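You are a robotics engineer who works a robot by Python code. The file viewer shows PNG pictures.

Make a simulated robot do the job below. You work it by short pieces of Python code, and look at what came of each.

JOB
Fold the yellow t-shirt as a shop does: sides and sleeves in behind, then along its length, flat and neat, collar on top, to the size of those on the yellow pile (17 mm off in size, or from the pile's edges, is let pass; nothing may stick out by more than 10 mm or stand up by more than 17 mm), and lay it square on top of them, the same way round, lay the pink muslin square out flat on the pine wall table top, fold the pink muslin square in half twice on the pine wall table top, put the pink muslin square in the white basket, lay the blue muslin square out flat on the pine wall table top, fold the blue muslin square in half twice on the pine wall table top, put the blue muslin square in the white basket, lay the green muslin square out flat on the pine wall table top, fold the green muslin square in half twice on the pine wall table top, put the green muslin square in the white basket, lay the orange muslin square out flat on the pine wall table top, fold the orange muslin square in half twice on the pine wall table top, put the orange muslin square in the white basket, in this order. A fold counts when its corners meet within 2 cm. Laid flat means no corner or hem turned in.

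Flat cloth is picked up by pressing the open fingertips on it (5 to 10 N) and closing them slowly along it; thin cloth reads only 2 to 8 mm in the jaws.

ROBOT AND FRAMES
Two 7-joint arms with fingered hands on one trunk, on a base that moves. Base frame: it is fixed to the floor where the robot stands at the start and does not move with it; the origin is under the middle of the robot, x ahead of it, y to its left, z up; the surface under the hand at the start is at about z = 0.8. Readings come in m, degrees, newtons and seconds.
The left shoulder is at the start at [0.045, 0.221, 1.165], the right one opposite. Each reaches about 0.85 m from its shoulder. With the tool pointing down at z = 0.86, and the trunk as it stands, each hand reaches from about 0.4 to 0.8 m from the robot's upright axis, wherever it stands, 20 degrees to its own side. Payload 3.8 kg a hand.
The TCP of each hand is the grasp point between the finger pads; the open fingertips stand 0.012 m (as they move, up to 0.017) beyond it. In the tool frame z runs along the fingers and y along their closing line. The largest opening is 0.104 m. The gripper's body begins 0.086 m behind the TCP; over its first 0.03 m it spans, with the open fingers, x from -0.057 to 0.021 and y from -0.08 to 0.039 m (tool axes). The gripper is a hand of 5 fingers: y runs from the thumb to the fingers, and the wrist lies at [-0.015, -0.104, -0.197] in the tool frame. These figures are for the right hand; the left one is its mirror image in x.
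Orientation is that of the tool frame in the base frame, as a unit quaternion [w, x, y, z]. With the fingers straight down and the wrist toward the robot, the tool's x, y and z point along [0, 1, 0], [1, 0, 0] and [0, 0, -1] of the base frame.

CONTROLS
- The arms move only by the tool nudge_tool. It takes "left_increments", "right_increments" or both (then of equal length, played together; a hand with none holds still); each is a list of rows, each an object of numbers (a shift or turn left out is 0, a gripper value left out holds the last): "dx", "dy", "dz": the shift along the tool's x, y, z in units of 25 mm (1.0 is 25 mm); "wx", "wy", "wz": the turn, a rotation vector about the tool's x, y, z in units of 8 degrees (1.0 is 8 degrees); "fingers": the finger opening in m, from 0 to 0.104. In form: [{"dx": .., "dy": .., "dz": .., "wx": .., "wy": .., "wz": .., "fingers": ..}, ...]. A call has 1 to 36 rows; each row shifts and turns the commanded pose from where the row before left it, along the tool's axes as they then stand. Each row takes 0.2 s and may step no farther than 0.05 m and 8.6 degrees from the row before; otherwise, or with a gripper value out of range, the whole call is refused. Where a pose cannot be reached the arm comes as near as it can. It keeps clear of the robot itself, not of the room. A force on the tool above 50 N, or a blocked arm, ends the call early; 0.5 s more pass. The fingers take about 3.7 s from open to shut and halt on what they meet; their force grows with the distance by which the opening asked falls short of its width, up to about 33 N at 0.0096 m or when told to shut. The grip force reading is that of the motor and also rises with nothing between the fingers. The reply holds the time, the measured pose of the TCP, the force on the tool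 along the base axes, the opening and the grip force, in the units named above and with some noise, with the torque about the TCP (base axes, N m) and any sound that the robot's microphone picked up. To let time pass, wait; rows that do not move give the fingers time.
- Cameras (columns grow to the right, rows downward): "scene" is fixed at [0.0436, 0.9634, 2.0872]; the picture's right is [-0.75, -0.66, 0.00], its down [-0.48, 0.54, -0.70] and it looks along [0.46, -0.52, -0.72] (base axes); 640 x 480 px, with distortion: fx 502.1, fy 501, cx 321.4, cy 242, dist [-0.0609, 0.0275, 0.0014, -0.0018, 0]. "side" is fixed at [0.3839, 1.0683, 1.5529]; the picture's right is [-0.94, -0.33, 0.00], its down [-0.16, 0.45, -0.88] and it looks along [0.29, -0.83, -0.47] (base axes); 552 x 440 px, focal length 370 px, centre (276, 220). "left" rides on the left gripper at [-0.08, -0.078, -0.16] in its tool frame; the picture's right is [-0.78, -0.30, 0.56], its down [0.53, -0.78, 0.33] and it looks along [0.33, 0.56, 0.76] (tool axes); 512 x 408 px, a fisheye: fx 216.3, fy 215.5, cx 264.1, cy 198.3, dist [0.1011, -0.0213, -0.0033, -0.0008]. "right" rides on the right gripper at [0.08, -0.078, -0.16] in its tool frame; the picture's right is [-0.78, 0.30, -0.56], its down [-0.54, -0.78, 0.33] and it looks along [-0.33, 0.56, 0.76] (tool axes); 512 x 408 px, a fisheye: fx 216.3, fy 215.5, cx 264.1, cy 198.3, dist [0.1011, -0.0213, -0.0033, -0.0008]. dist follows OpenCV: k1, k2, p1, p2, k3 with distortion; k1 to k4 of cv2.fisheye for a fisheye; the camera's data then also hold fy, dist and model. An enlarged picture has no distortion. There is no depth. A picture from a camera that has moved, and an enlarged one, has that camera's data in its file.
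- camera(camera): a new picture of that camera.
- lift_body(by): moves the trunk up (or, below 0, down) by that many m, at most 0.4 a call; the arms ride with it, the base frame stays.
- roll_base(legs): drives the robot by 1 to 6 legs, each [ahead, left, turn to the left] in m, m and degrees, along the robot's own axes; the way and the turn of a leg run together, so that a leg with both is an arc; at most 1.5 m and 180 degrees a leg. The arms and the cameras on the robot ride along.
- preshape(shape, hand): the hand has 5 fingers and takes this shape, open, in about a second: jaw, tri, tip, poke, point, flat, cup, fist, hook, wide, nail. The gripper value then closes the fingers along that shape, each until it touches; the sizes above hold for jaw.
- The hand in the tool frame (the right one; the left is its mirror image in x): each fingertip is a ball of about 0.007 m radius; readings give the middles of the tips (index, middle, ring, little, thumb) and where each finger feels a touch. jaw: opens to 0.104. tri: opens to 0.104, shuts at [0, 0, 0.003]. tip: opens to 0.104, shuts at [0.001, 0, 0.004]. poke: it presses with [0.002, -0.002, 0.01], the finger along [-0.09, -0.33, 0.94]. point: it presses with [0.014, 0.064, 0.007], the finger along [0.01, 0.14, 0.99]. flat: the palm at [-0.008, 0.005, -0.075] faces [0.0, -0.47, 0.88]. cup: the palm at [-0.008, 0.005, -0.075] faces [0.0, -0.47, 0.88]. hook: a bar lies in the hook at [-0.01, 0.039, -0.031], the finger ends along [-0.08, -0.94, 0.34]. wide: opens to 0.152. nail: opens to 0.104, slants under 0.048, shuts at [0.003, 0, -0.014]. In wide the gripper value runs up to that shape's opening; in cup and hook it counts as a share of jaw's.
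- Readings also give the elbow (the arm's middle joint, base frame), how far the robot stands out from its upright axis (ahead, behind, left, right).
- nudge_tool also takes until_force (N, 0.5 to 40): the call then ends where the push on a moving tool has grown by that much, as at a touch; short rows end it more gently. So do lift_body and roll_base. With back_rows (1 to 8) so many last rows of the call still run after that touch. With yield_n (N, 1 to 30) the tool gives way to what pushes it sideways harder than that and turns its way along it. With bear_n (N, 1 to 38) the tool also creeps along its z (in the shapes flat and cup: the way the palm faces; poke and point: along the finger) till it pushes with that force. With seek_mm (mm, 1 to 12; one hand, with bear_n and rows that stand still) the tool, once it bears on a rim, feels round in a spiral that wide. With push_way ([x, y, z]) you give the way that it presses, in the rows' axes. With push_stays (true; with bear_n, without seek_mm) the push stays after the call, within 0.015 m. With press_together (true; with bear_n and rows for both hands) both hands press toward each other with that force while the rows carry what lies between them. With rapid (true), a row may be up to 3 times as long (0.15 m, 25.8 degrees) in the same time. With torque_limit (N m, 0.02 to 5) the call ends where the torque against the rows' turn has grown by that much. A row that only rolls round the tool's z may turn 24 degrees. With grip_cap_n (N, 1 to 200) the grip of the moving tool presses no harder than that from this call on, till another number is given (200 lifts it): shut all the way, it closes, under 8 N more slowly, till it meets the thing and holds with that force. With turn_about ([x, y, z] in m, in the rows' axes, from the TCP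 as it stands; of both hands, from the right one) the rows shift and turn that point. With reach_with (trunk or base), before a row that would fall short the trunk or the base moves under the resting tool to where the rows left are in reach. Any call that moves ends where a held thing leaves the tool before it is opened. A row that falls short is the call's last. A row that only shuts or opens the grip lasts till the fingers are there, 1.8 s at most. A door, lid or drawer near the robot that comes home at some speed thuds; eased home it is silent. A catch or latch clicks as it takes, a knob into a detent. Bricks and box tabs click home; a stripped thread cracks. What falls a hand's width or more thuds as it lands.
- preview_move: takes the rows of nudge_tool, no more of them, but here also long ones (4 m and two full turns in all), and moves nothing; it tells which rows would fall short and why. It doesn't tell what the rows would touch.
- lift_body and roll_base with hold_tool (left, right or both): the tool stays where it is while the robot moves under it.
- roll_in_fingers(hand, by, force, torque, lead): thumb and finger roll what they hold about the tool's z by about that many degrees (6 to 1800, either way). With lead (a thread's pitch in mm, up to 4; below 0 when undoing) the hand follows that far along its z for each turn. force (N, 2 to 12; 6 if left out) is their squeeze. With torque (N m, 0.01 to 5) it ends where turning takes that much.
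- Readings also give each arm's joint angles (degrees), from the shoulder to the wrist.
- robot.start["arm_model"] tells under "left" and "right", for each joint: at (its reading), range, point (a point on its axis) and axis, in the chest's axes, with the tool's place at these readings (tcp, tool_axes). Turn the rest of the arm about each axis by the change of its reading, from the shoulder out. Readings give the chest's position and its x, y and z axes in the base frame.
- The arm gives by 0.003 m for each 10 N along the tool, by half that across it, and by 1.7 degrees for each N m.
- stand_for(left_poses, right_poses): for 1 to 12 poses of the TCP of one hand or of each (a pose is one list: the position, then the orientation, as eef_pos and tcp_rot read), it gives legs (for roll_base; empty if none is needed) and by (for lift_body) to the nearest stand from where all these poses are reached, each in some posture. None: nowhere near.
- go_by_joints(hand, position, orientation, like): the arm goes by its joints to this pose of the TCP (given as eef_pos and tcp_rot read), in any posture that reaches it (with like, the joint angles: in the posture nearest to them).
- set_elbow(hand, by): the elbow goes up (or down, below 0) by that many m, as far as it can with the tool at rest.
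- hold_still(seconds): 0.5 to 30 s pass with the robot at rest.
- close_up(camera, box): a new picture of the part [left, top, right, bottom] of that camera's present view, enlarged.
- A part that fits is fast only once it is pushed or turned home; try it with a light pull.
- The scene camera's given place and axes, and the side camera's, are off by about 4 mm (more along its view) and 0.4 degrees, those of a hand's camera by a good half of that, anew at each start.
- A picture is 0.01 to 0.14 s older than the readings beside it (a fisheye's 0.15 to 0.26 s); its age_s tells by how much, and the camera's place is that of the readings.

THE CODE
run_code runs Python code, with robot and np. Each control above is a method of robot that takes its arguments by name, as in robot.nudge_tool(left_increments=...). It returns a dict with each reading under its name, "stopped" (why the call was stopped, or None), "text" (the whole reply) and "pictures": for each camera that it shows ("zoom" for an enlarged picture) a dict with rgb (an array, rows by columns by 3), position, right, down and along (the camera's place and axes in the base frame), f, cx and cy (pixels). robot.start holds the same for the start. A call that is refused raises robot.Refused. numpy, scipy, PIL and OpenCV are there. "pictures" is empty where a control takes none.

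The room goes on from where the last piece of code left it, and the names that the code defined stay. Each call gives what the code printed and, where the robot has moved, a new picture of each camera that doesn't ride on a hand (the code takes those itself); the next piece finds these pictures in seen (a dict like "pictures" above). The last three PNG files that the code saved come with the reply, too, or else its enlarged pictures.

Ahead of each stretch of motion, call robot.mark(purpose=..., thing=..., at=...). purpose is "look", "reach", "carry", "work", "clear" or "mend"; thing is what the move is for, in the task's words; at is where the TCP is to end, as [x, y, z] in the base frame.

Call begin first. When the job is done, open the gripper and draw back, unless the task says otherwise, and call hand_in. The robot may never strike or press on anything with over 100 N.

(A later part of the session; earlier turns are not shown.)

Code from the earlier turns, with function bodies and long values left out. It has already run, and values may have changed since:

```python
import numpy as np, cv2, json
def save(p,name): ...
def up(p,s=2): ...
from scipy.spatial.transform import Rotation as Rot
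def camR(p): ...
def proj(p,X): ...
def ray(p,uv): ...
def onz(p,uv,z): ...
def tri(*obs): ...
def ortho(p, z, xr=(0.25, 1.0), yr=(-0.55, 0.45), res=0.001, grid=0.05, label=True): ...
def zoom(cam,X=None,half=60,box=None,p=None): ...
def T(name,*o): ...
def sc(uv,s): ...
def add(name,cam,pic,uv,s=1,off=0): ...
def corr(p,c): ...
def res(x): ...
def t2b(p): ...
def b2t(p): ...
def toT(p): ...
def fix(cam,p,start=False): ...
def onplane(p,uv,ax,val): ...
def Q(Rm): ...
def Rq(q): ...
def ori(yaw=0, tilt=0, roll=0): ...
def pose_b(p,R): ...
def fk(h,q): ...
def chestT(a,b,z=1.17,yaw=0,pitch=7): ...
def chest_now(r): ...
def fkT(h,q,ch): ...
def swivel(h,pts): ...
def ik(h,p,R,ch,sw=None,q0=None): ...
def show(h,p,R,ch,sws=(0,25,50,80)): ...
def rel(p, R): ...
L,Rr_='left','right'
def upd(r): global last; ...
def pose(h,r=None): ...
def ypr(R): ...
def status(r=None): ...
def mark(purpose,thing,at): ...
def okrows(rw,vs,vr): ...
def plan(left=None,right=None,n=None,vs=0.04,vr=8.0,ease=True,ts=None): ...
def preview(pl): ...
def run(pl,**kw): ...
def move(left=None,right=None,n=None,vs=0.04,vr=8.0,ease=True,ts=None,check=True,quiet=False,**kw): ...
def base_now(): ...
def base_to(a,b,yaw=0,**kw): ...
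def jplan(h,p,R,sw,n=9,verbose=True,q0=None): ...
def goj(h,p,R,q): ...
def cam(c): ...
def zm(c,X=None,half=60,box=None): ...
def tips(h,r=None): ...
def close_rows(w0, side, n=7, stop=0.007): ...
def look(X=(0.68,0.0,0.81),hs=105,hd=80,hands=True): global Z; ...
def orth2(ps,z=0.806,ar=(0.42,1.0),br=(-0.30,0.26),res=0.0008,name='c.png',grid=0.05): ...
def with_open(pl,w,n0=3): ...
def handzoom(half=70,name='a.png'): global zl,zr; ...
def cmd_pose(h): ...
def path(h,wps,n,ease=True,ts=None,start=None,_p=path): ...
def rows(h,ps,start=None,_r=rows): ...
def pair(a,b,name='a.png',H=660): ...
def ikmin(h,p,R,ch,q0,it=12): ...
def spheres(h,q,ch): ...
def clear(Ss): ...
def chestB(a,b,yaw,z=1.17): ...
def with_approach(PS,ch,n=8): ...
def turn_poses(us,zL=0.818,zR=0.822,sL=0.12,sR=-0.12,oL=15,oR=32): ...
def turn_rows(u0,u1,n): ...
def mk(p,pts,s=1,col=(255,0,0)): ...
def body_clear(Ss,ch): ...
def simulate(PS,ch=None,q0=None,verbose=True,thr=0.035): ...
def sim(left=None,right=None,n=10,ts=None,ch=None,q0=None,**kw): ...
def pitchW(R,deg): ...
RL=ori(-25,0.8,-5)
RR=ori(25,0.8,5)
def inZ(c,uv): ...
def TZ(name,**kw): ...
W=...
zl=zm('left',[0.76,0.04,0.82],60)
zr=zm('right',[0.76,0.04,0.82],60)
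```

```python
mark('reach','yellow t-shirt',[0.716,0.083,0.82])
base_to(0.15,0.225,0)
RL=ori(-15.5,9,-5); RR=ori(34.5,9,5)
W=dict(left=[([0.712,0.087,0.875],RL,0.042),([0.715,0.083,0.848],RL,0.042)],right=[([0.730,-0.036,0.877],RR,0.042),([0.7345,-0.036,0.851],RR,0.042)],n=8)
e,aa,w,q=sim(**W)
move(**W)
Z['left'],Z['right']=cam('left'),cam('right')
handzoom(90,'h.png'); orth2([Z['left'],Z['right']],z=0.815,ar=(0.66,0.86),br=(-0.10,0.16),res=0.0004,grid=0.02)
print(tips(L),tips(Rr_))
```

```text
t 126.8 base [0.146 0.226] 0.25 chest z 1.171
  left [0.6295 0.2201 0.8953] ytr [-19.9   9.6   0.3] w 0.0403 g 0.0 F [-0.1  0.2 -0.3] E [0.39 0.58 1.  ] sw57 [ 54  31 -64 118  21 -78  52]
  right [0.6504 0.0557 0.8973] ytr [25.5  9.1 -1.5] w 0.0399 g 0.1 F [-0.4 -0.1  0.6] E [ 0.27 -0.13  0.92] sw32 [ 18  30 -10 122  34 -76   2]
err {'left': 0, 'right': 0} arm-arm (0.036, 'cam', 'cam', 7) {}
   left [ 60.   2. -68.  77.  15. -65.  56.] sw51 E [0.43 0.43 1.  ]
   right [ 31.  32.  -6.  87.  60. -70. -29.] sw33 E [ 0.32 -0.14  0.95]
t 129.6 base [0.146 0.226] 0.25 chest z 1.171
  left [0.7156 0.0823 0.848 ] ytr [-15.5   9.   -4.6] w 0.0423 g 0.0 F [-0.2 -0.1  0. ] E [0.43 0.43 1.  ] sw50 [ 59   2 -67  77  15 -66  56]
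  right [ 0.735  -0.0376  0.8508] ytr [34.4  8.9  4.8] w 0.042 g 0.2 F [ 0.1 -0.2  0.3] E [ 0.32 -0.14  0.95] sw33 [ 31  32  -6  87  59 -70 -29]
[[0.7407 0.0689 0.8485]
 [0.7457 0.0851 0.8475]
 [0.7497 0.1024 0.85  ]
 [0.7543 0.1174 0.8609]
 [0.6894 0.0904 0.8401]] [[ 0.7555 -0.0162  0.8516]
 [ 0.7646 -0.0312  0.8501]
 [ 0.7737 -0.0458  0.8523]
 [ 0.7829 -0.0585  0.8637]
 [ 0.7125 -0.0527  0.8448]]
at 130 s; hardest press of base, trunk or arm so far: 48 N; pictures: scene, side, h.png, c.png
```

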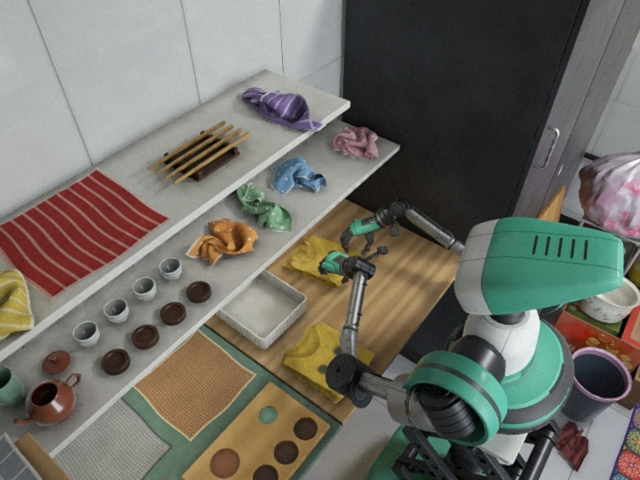

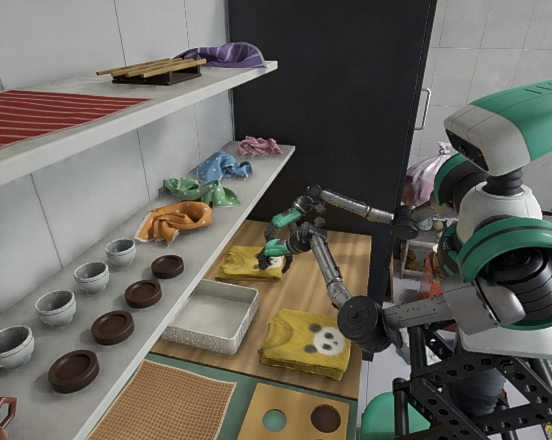

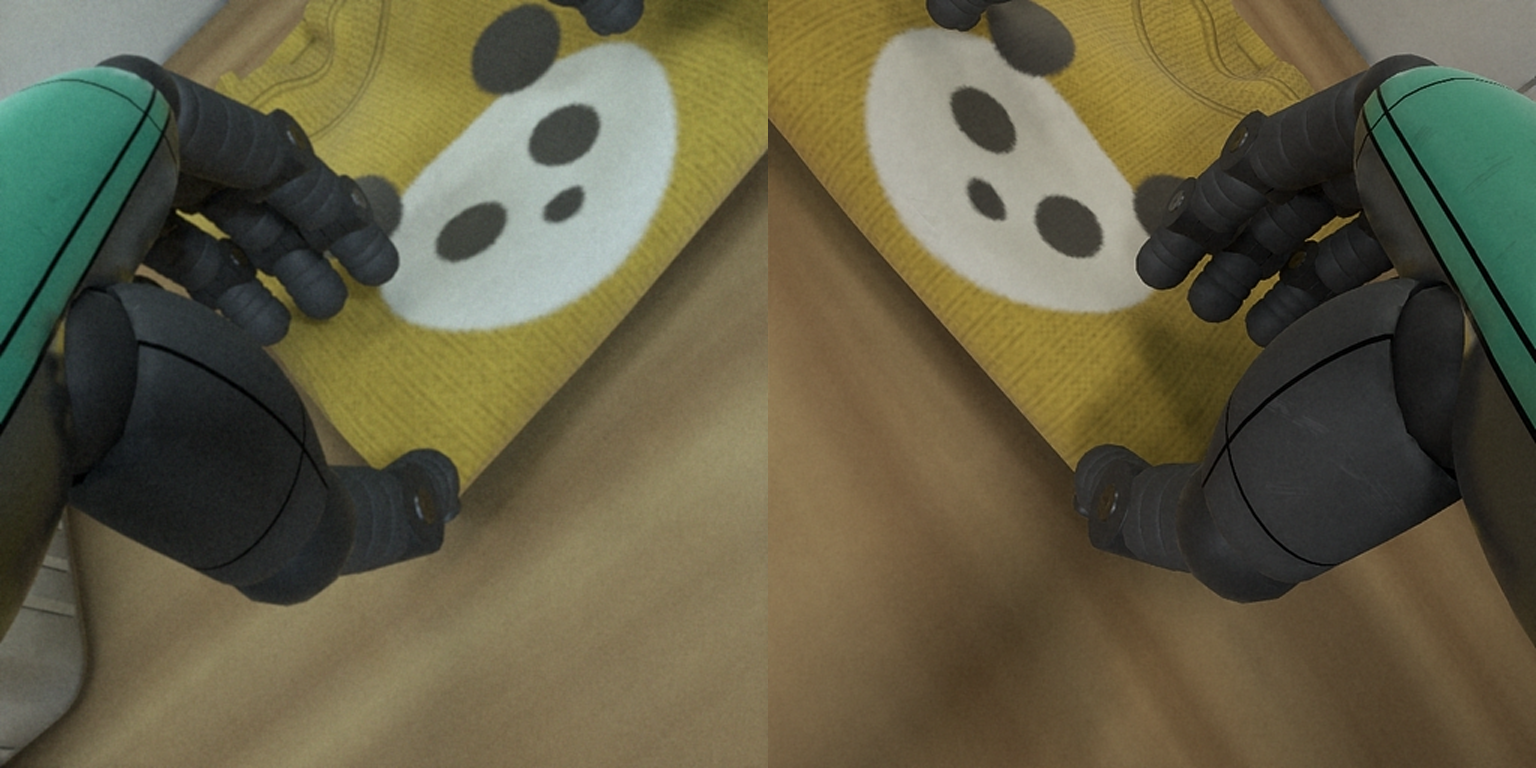

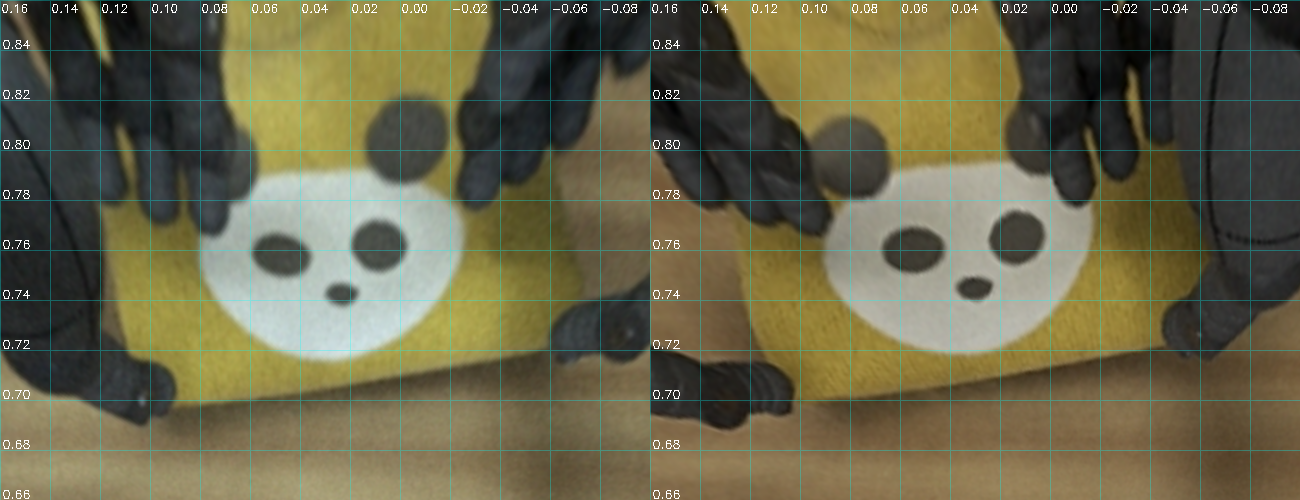

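```python
move(left=[([0.7145,0.082,0.820],RL)],right=[([0.734,-0.037,0.823],RR)],n=4,quiet=True)
r=run({'left_increments':[{}]*5,'right_increments':[{}]*5},bear_n=7); status(); print(tips(L),tips(Rr_))
mark('carry','yellow t-shirt',[0.49,0.40,0.86])
def close_rows_h(h,w0,shift,n=8):
    # closes while the hand shifts horizontally along its closing line by 'shift'
    p,R=pose(h); y=R[:,1].copy(); y[2]=0; y/=np.linalg.norm(y); d=R.T@y*shift/0.025/(n-2)
    ws=np.linspace(w0,0,n+1)[1:]
    return [dict(dx=float(d[0]) if i<n-2 else 0.,dy=float(d[1]) if i<n-2 else 0.,dz=float(d[2]) if i<n-2 else 0.,fingers=float(ws[i])) for i in range(n)]+[{'fingers':0.0}]*3
r=run({h+'_increments':close_rows_h(h,0.042,0.013) for h in(L,Rr_)},bear_n=6,grip_cap_n=20); status()
handzoom(90,'h.png'); zd=zm('side',[0.76,0.06,0.825],40); zs=zm('scene',[0.77,0.04,0.825],55); pair(zs,zd,'a.png',660)
```

```text
t 132.2 base [0.146 0.226] 0.25 chest z 1.171
  left [0.7145 0.0808 0.8152] ytr [-15.5   9.2  -5.3] w 0.0409 g 0.0 F [-0.5  1.7  6.9] E [0.42 0.43 0.99] sw49 [ 57   1 -68  74  12 -61  57]
  right [ 0.7342 -0.0352  0.8163] ytr [34.4  9.1  5.2] w 0.042 g 0.1 F [-0.2 -1.6  4. ] E [ 0.32 -0.14  0.94] sw33 [ 29  30  -7  84  60 -66 -32]
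[[0.7396 0.0675 0.8159]
 [0.7442 0.082  0.8156]
 [0.7502 0.0996 0.8178]
 [0.7533 0.1161 0.8276]
 [0.6873 0.0875 0.8069]] [[ 0.7532 -0.0146  0.8173]
 [ 0.7639 -0.0288  0.8156]
 [ 0.772  -0.0424  0.818 ]
 [ 0.7822 -0.0562  0.8291]
 [ 0.7118 -0.0503  0.8102]]
t 134.9 base [0.146 0.226] 0.25 chest z 1.171
  left [0.7272 0.0771 0.8158] ytr [-15.6   9.4  -5.2] w 0.0129 g 20.1 F [-0.4 -0.2  6.5] E [0.43 0.42 0.99] sw49 [ 58  -1 -68  69  13 -59  55]
  right [ 0.7449 -0.0273  0.8173] ytr [34.5  9.5  4.9] w 0.0119 g 19.6 F [-0.1 -0.6  6.6] E [ 0.33 -0.13  0.94] sw32 [ 31  29  -8  82  59 -65 -32]
at 136 s; hardest press of base, trunk or arm so far: 48 N; pictures: scene, side, h.png, a.png
```

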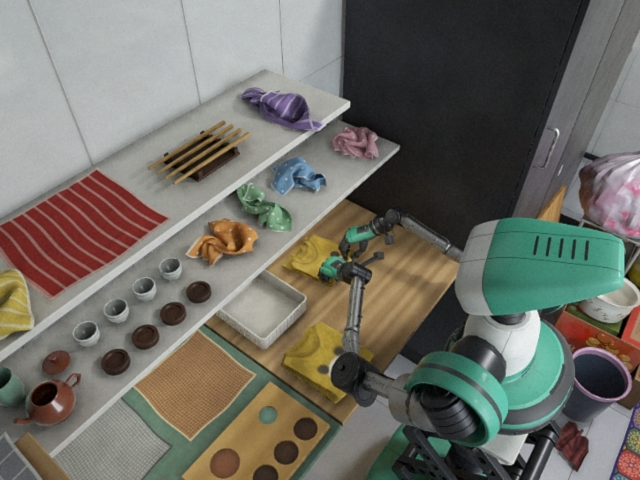

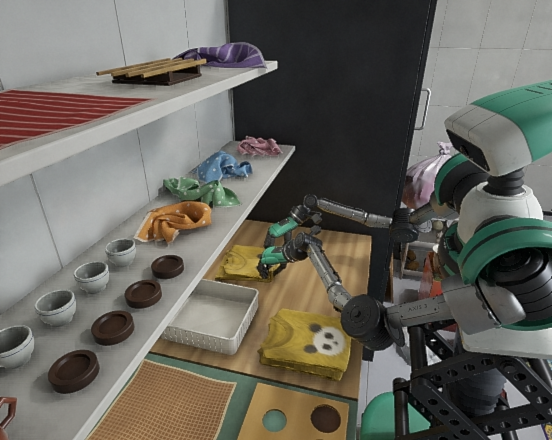

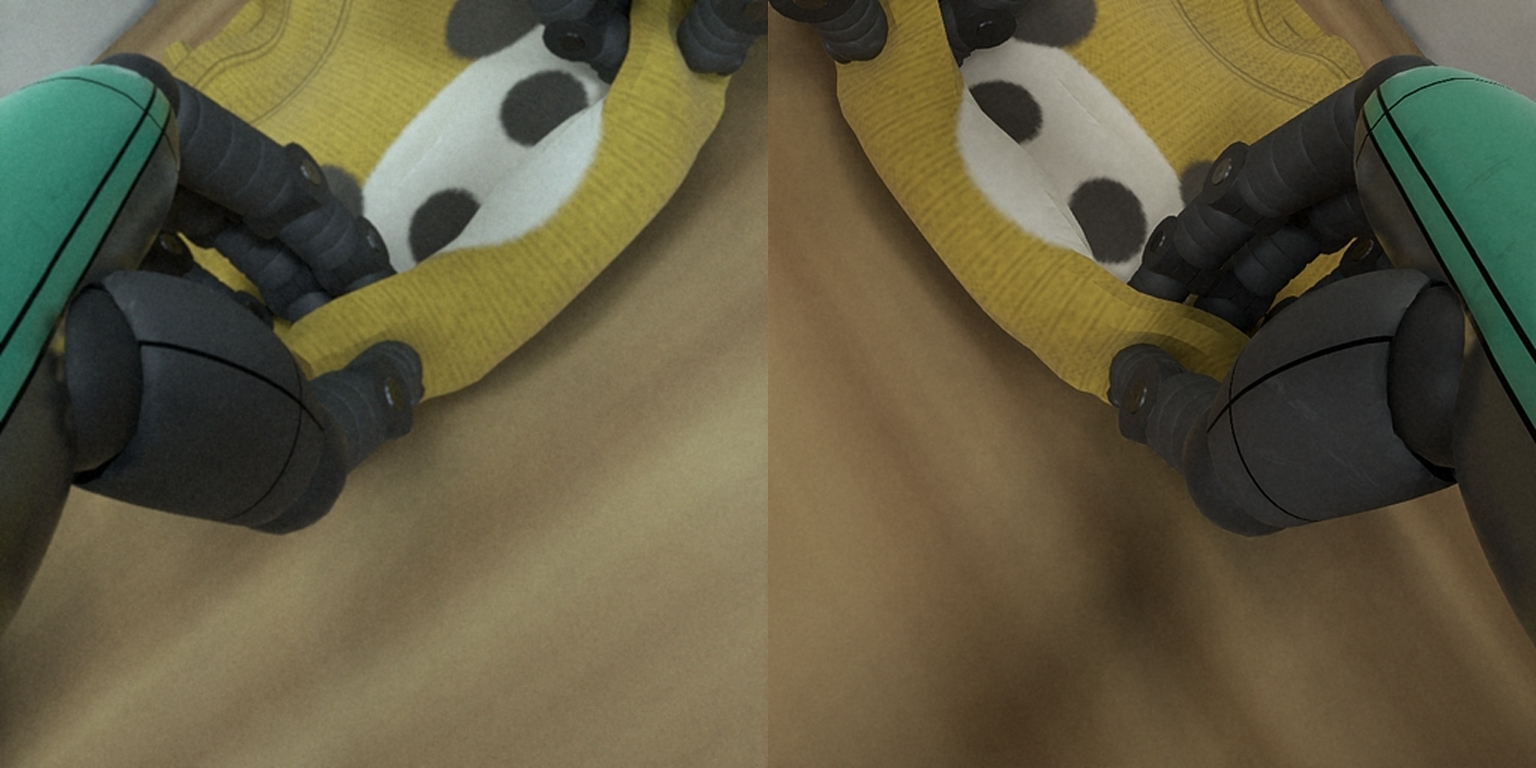

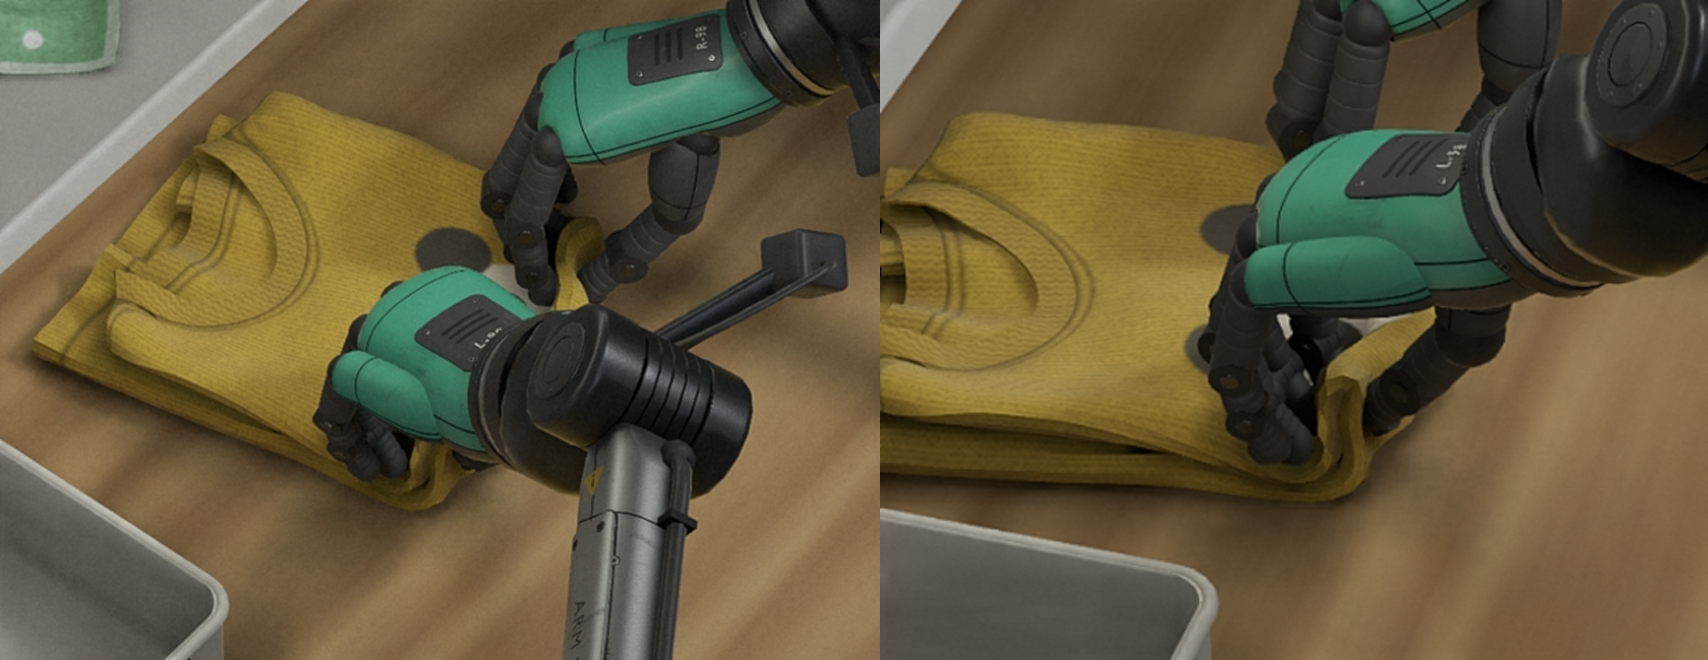

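```python
def pair_frame(yaw):
    pL,RL_=cmd_pose(L); pR,RR_=cmd_pose(Rr_)
    pL=pL+[0,0,0.0015]; pR=pR-[0,0,0.0]
    c=(pL+pR)/2; Rz=Rot.from_euler('z',yaw,degrees=True).as_matrix()
    return {L:(Rz.T@(pL-c),Rz.T@RL_),Rr_:(Rz.T@(pR-c),Rz.T@RR_)},c
PF,c0=pair_frame(9.6); print(PF,c0)
def pw(c,yaw=0,pitch=0,spread=0):
    Rz=Rot.from_euler('z',yaw,degrees=True).as_matrix(); out={}
    for h,s in((L,1),(Rr_,-1)):
        o=PF[h][0].copy(); o[1]+=s*spread/2; o[2]=-0.0015*s
        out[h]=(np.array(c)+Rz@o,Rz@pitchW(PF[h][1],pitch))
    return out
def pairW(ws): 
    P=[pw(*w) for w in ws]; return dict(left=[p[L] for p in P],right=[p[Rr_] for p in P])
W=pairW([([0.730,0.025,0.86],9,8,0.002),([0.705,0.03,0.95],5,20,0.004),([0.675,0.04,1.05],0,27,0.004)])
e,aa,w,q=sim(**W,n=12)
move(**W,n=14)
look(X=(0.72,0.04,0.94),hs=80,hd=65)
```

```text
{'left': (array([0.    , 0.0529, 0.    ]), array([[ 0.4244,  0.8988,  0.1098],
       [ 0.9009, -0.407 , -0.1506],
       [-0.0907,  0.1628, -0.9825]])), 'right': (array([-0.    , -0.0529, -0.    ]), array([[-0.4191,  0.9008,  0.1139],
       [ 0.9039,  0.402 ,  0.1463],
       [ 0.086 ,  0.1642, -0.9827]]))} [0.7361 0.0249 0.8137]
err {'left': 0, 'right': 0} arm-arm (0.023, 'cam', 'cam', 0) {}
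   left [ 67.  12. -66. 109.   5. -75.  51.] sw57 E [0.45 0.48 1.03]
   right [ 17.  33.  11. 129.  50. -65.  -9.] sw30 E [ 0.26 -0.16  0.93]
t 139.1 base [0.146 0.226] 0.25 chest z 1.171
  left [0.6772 0.0951 1.048 ] ytr [-24.8  33.3   6.1] w 0.0091 g 19.7 F [-1.   0.3 -0.2] E [0.45 0.48 1.03] sw56 [ 67  11 -65 109   6 -75  50]
  right [ 0.677  -0.0162  1.0517] ytr [25.1 33.4 -6.3] w 0.0095 g 20.1 F [-0.2 -0.5 -0.1] E [ 0.27 -0.16  0.94] sw30 [ 18  34  10 128  51 -66 -10]
at 141 s; hardest press of base, trunk or arm so far: 48 N; pictures: scene, side, a.png, b.png
```

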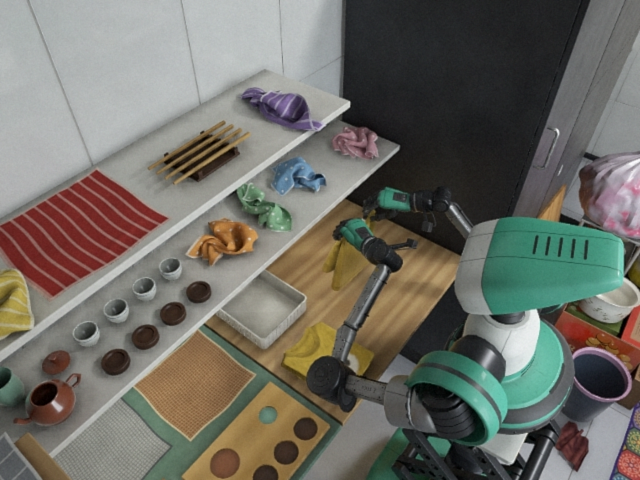

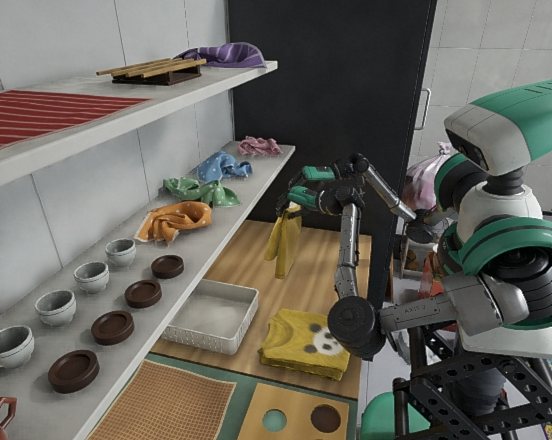

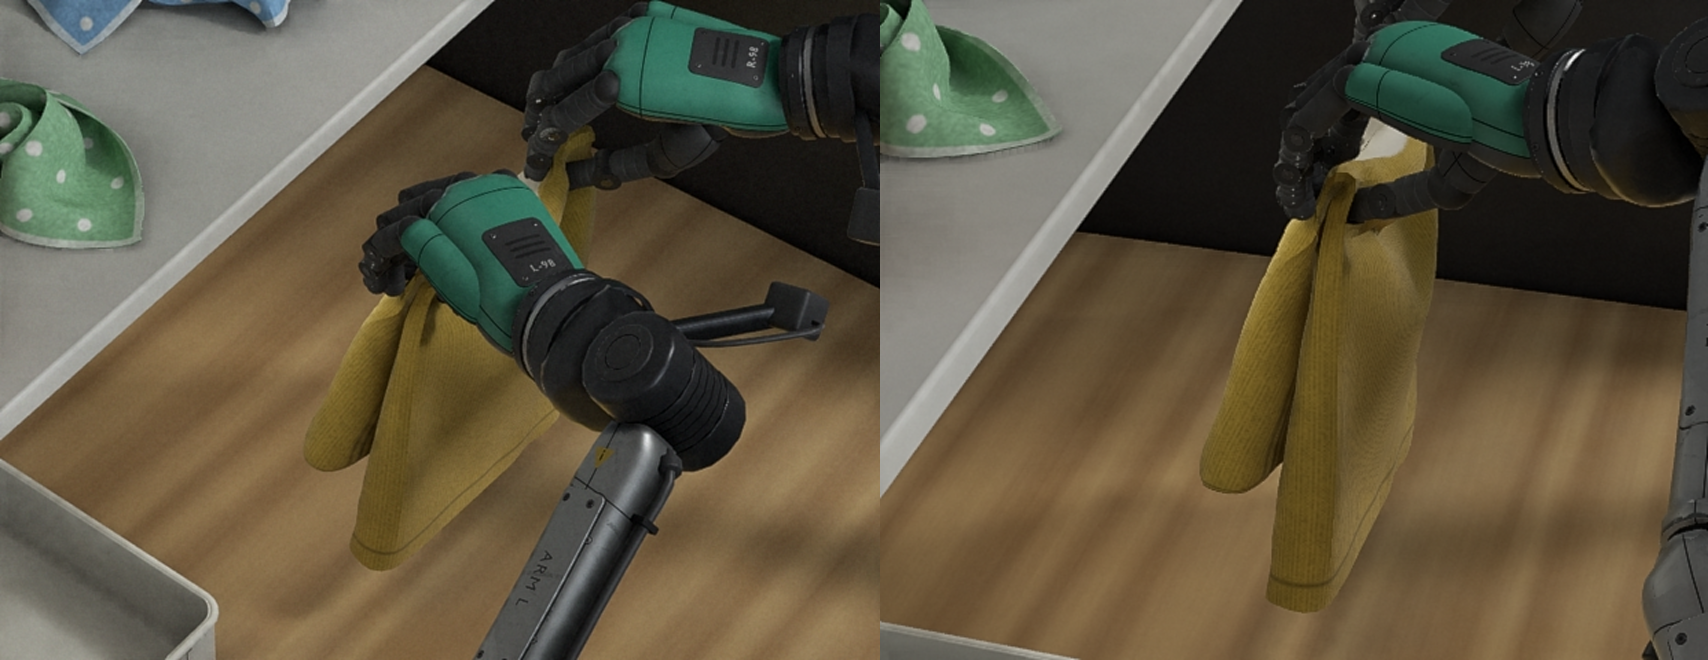

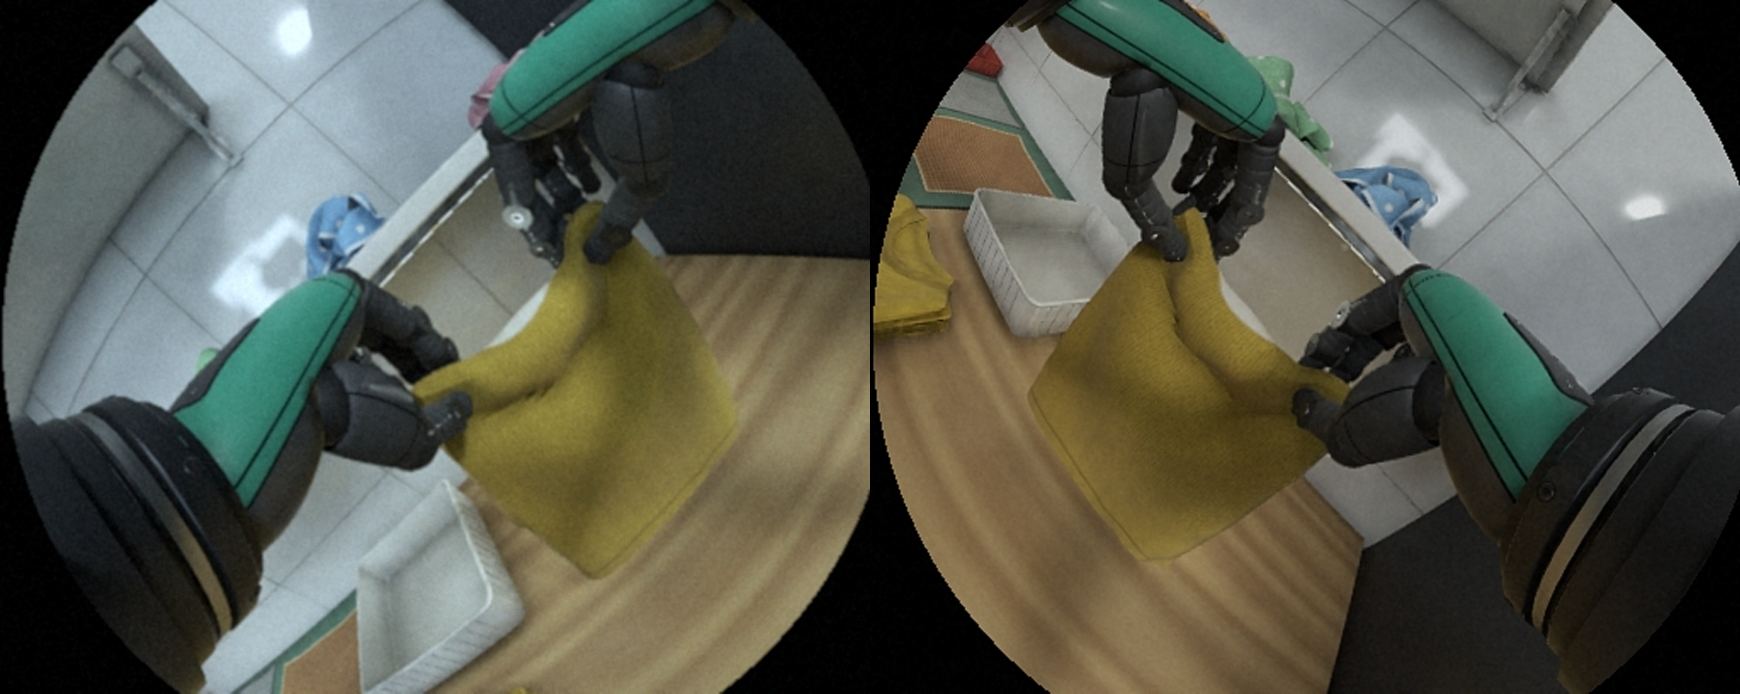

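```python
TZ('hemL',scene=(380,570),side=(1300,612),left=(600,577),right=(1029,400))
TZ('hemR',left=(738,428),right=(1150,560))
TZ('shL',scene=(330,470),side=(1228,492))
mark('carry','yellow t-shirt',[0.66,0.40,1.02])
base_to(0.035,0.365,0)
```

```text
hemL [0.6886 0.1366 0.8388] [array([0.4, 1.4]), array([6.5, 4.1]), array([-2.1, -1.6]), array([ 2., -0.])]
hemR [ 0.6795 -0.0347  0.8342] [array([-2.3, -2.1]), array([-2.6,  1.8])]
shL [0.7275 0.137  0.9051] [array([-1.8, -2.4]), array([2.8, 2.1])]
t 143.0 base [0.036 0.367] -0.45 chest z 1.171
  left [0.5661 0.2334 1.0485] ytr [-25.4  33.5   6.4] w 0.0091 g 19.7 F [-0.8 -0.1 -0.1] E [0.34 0.62 1.03] sw56 [ 67  11 -65 109   5 -75  50]
  right [0.5645 0.1227 1.0523] ytr [23.9 33.9 -6.2] w 0.0095 g 20.0 F [-0.5 -0.4  0.2] E [ 0.15 -0.02  0.93] sw30 [ 17  33  10 128  50 -66  -9]
at 143 s; hardest press of base, trunk or arm so far: 48 N; pictures: scene, side
```

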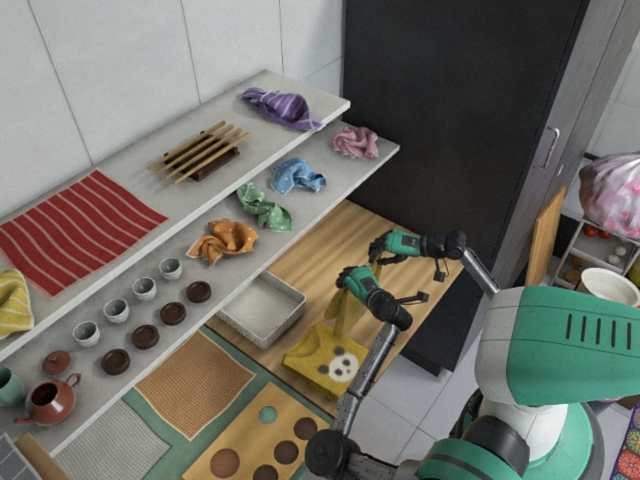

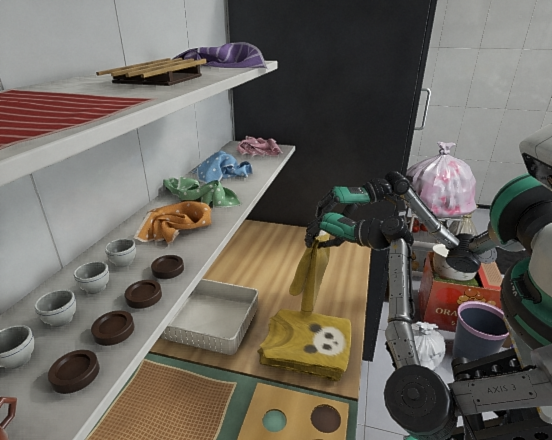

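```python
W=pairW([([0.575,0.185,1.075],0,27,0.004),([0.64,0.29,1.085],0,25,0.004),([0.682,0.333,1.075],0,24,0.004)])
e,aa,w,q=sim(**W,n=12)
move(**W,n=12)
look(X=(0.68,0.34,0.92),hs=95,hd=90)
```

```text
err {'left': 0, 'right': 0} arm-arm (0.025, 'cam', 'cam', 3) {('left', 'shelf'): (0.029, 'knuck', 11), ('right', 'shelf'): (0.03, 'knuck', 11)}
   left [ 69.  30. -52. 100.  30. -58.  32.] sw57 E [0.33 0.71 1.06]
   right [ 50.  18. -21. 103.  28. -67.   3.] sw27 E [0.29 0.07 0.98]
t 147.9 base [0.037 0.366] -0.45 chest z 1.172
  left [0.6825 0.3869 1.0731] ytr [-25.1  31.    5.2] w 0.0091 g 20.3 F [-0.7  0.3 -0.1] E [0.33 0.71 1.06] sw57 [ 68  29 -52 100  29 -58  32]
  right [0.6829 0.2772 1.0758] ytr [25.  31.  -5.1] w 0.0091 g 20.1 F [-0.2 -0.6  0. ] E [0.29 0.07 0.98] sw27 [ 50  18 -21 103  28 -67   3]
at 148 s; hardest press of base, trunk or arm so far: 48 N; pictures: scene, side, a.png, b.png
```

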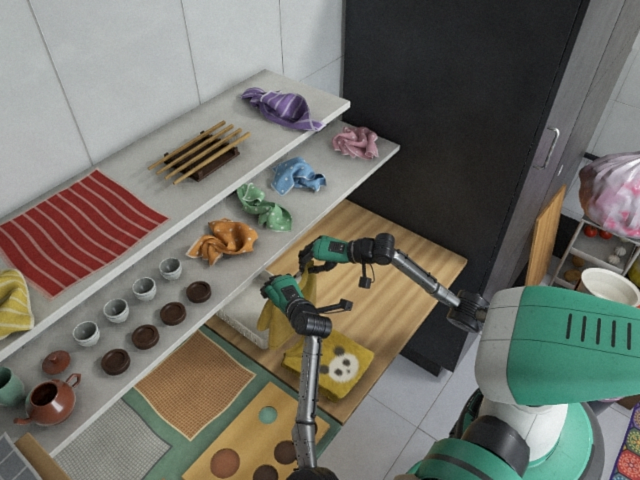

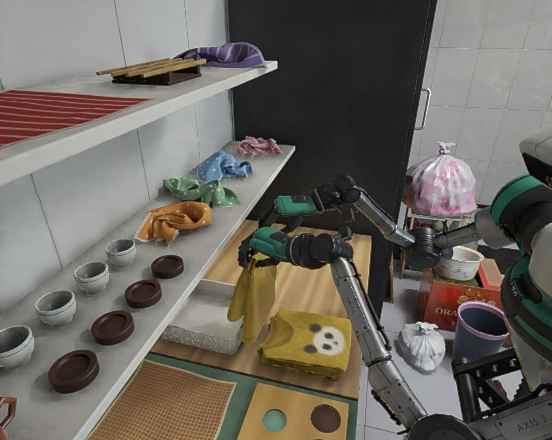

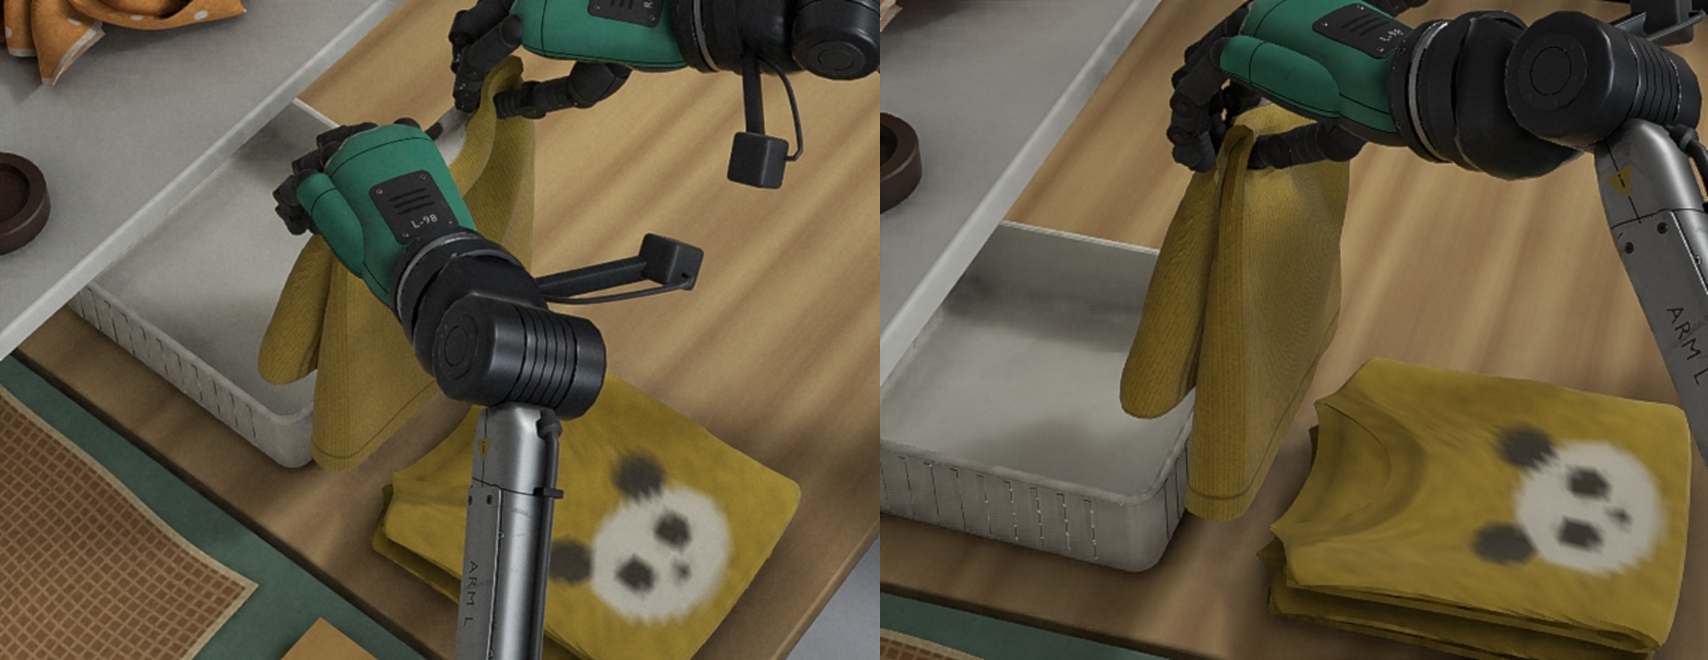

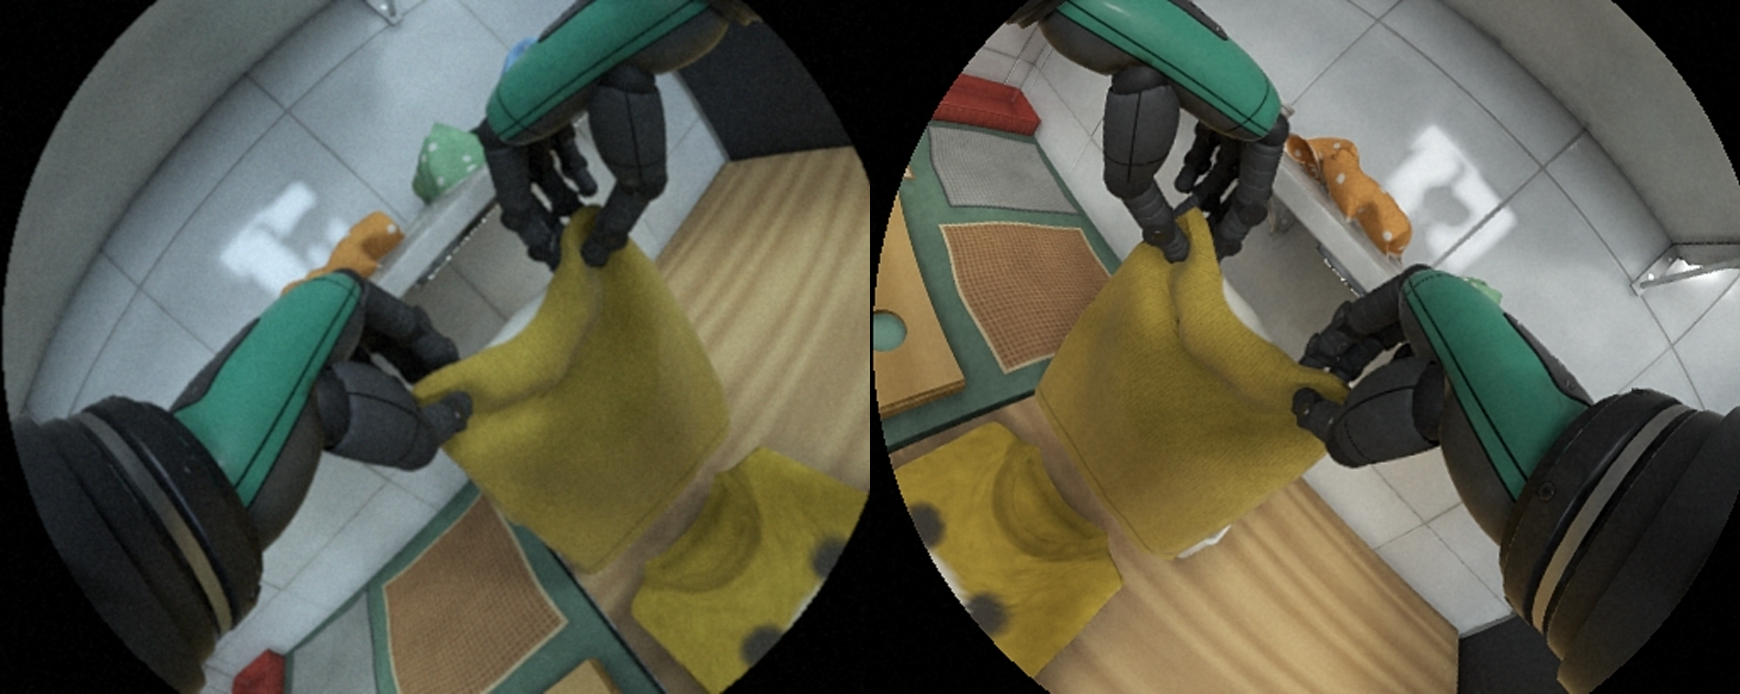

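```python
W=pairW([([0.675,0.340,1.035],0,24,0.004),([0.635,0.342,1.018],0,24,0.004),([0.565,0.342,0.980],0,22,0.004),([0.520,0.342,0.930],0,16,0.004)])
e,aa,w,q=sim(**W,n=12)
move(**W,n=14)
look(X=(0.60,0.34,0.87),hs=85,hd=80)
```

```text
err {'left': 0, 'right': 0} arm-arm (0.026, 'cam', 'cam', 0) {('left', 'shelf'): (0.031, 'knuck', 0), ('right', 'shelf'): (0.031, 'knuck', 0)}
   left [ 43.  44. -55. 130.  12. -63.  48.] sw58 E [0.23 0.77 0.99]
   right [ 14.  26. -22. 133.  17. -65.  13.] sw28 E [0.14 0.03 0.91]
t 151.5 base [0.037 0.366] -0.45 chest z 1.171
  left [0.5196 0.3972 0.929 ] ytr [-26.   24.    1.7] w 0.0088 g 20.2 F [-0.7 -0.   0.2] E [0.23 0.78 0.99] sw58 [ 43  44 -56 130  13 -62  48]
  right [0.5192 0.2871 0.9313] ytr [25.  24.2 -1.9] w 0.0091 g 19.4 F [-0.1 -0.6  0.1] E [0.14 0.03 0.9 ] sw28 [ 13  26 -22 133  16 -65  12]
at 152 s; hardest press of base, trunk or arm so far: 48 N; pictures: scene, side, a.png, b.png
```

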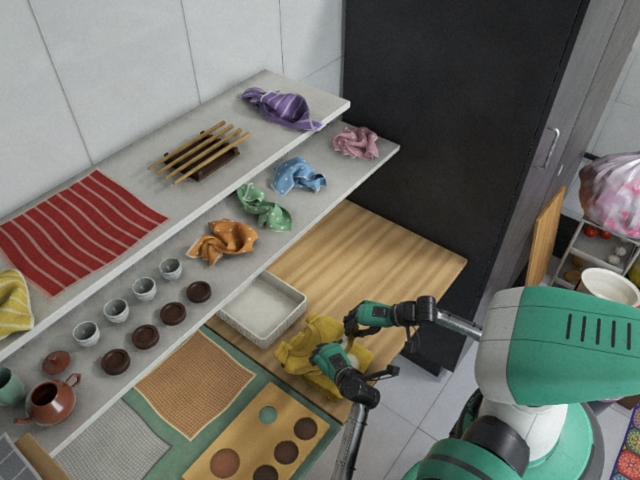

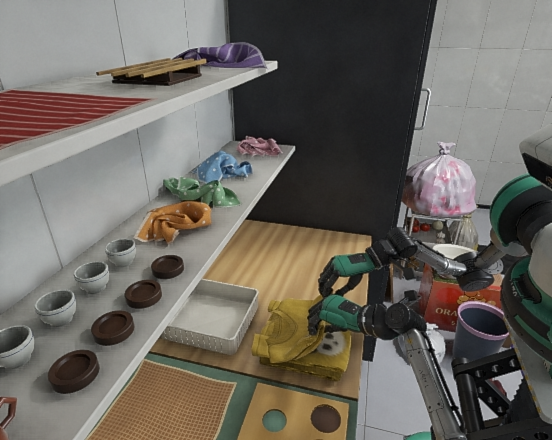

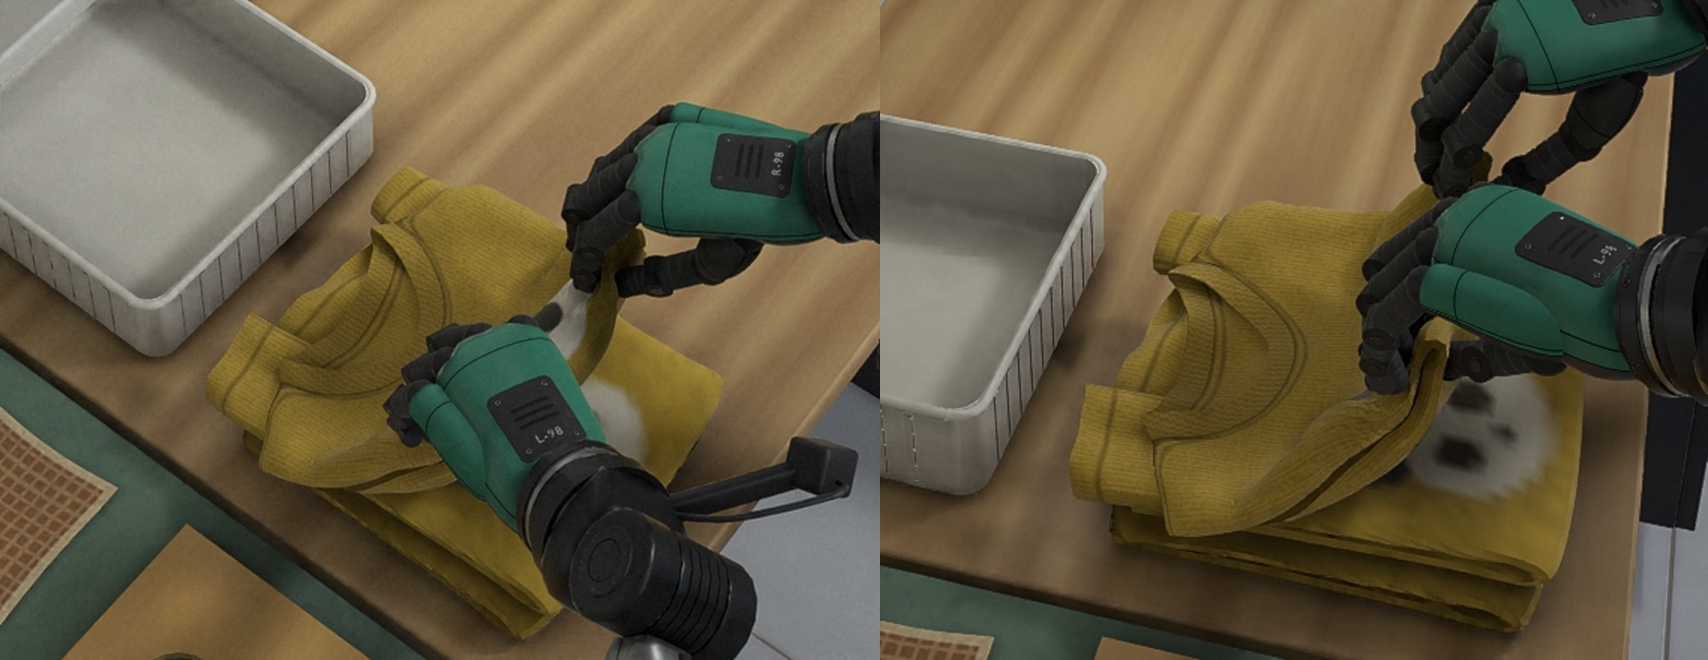

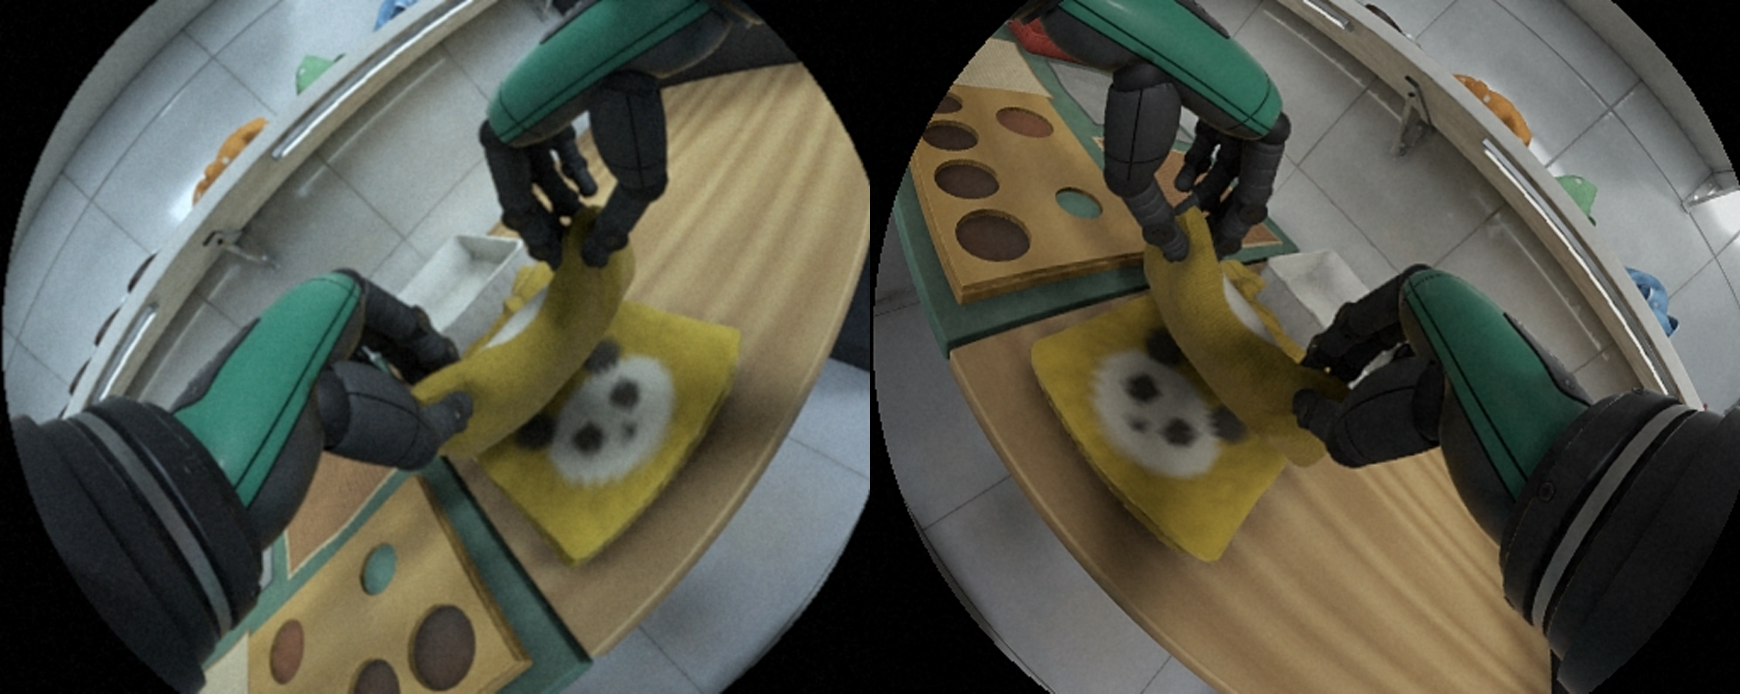

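```python
W=pairW([([0.500,0.342,0.888],0,8,0.004),([0.492,0.342,0.858],0,0,0.004)])
move(**W,n=8)
look(X=(0.58,0.34,0.85),hs=75,hd=70); orth2([Z['scene'],Z['side']],z=0.855,ar=(0.42,0.74),br=(0.20,0.50),res=0.0004,grid=0.02)
```

```text
t 154.0 base [0.037 0.366] -0.45 chest z 1.171
  left [0.4922 0.3963 0.8589] ytr [-25.1   9.6  -5.4] w 0.0063 g 20.0 F [ 0.2 -0.8  5.1] E [0.23 0.77 0.99] sw58 [ 42  43 -58 124  24 -64  48]
  right [0.4924 0.2872 0.8623] ytr [25.1  9.7  4.9] w 0.0077 g 19.8 F [0.6 0.5 5.1] E [0.13 0.03 0.9 ] sw28 [ 12  25 -22 127  24 -72  13]
at 154 s; hardest press of base, trunk or arm so far: 48 N; pictures: scene, side, a.png, b.png, c.png
```

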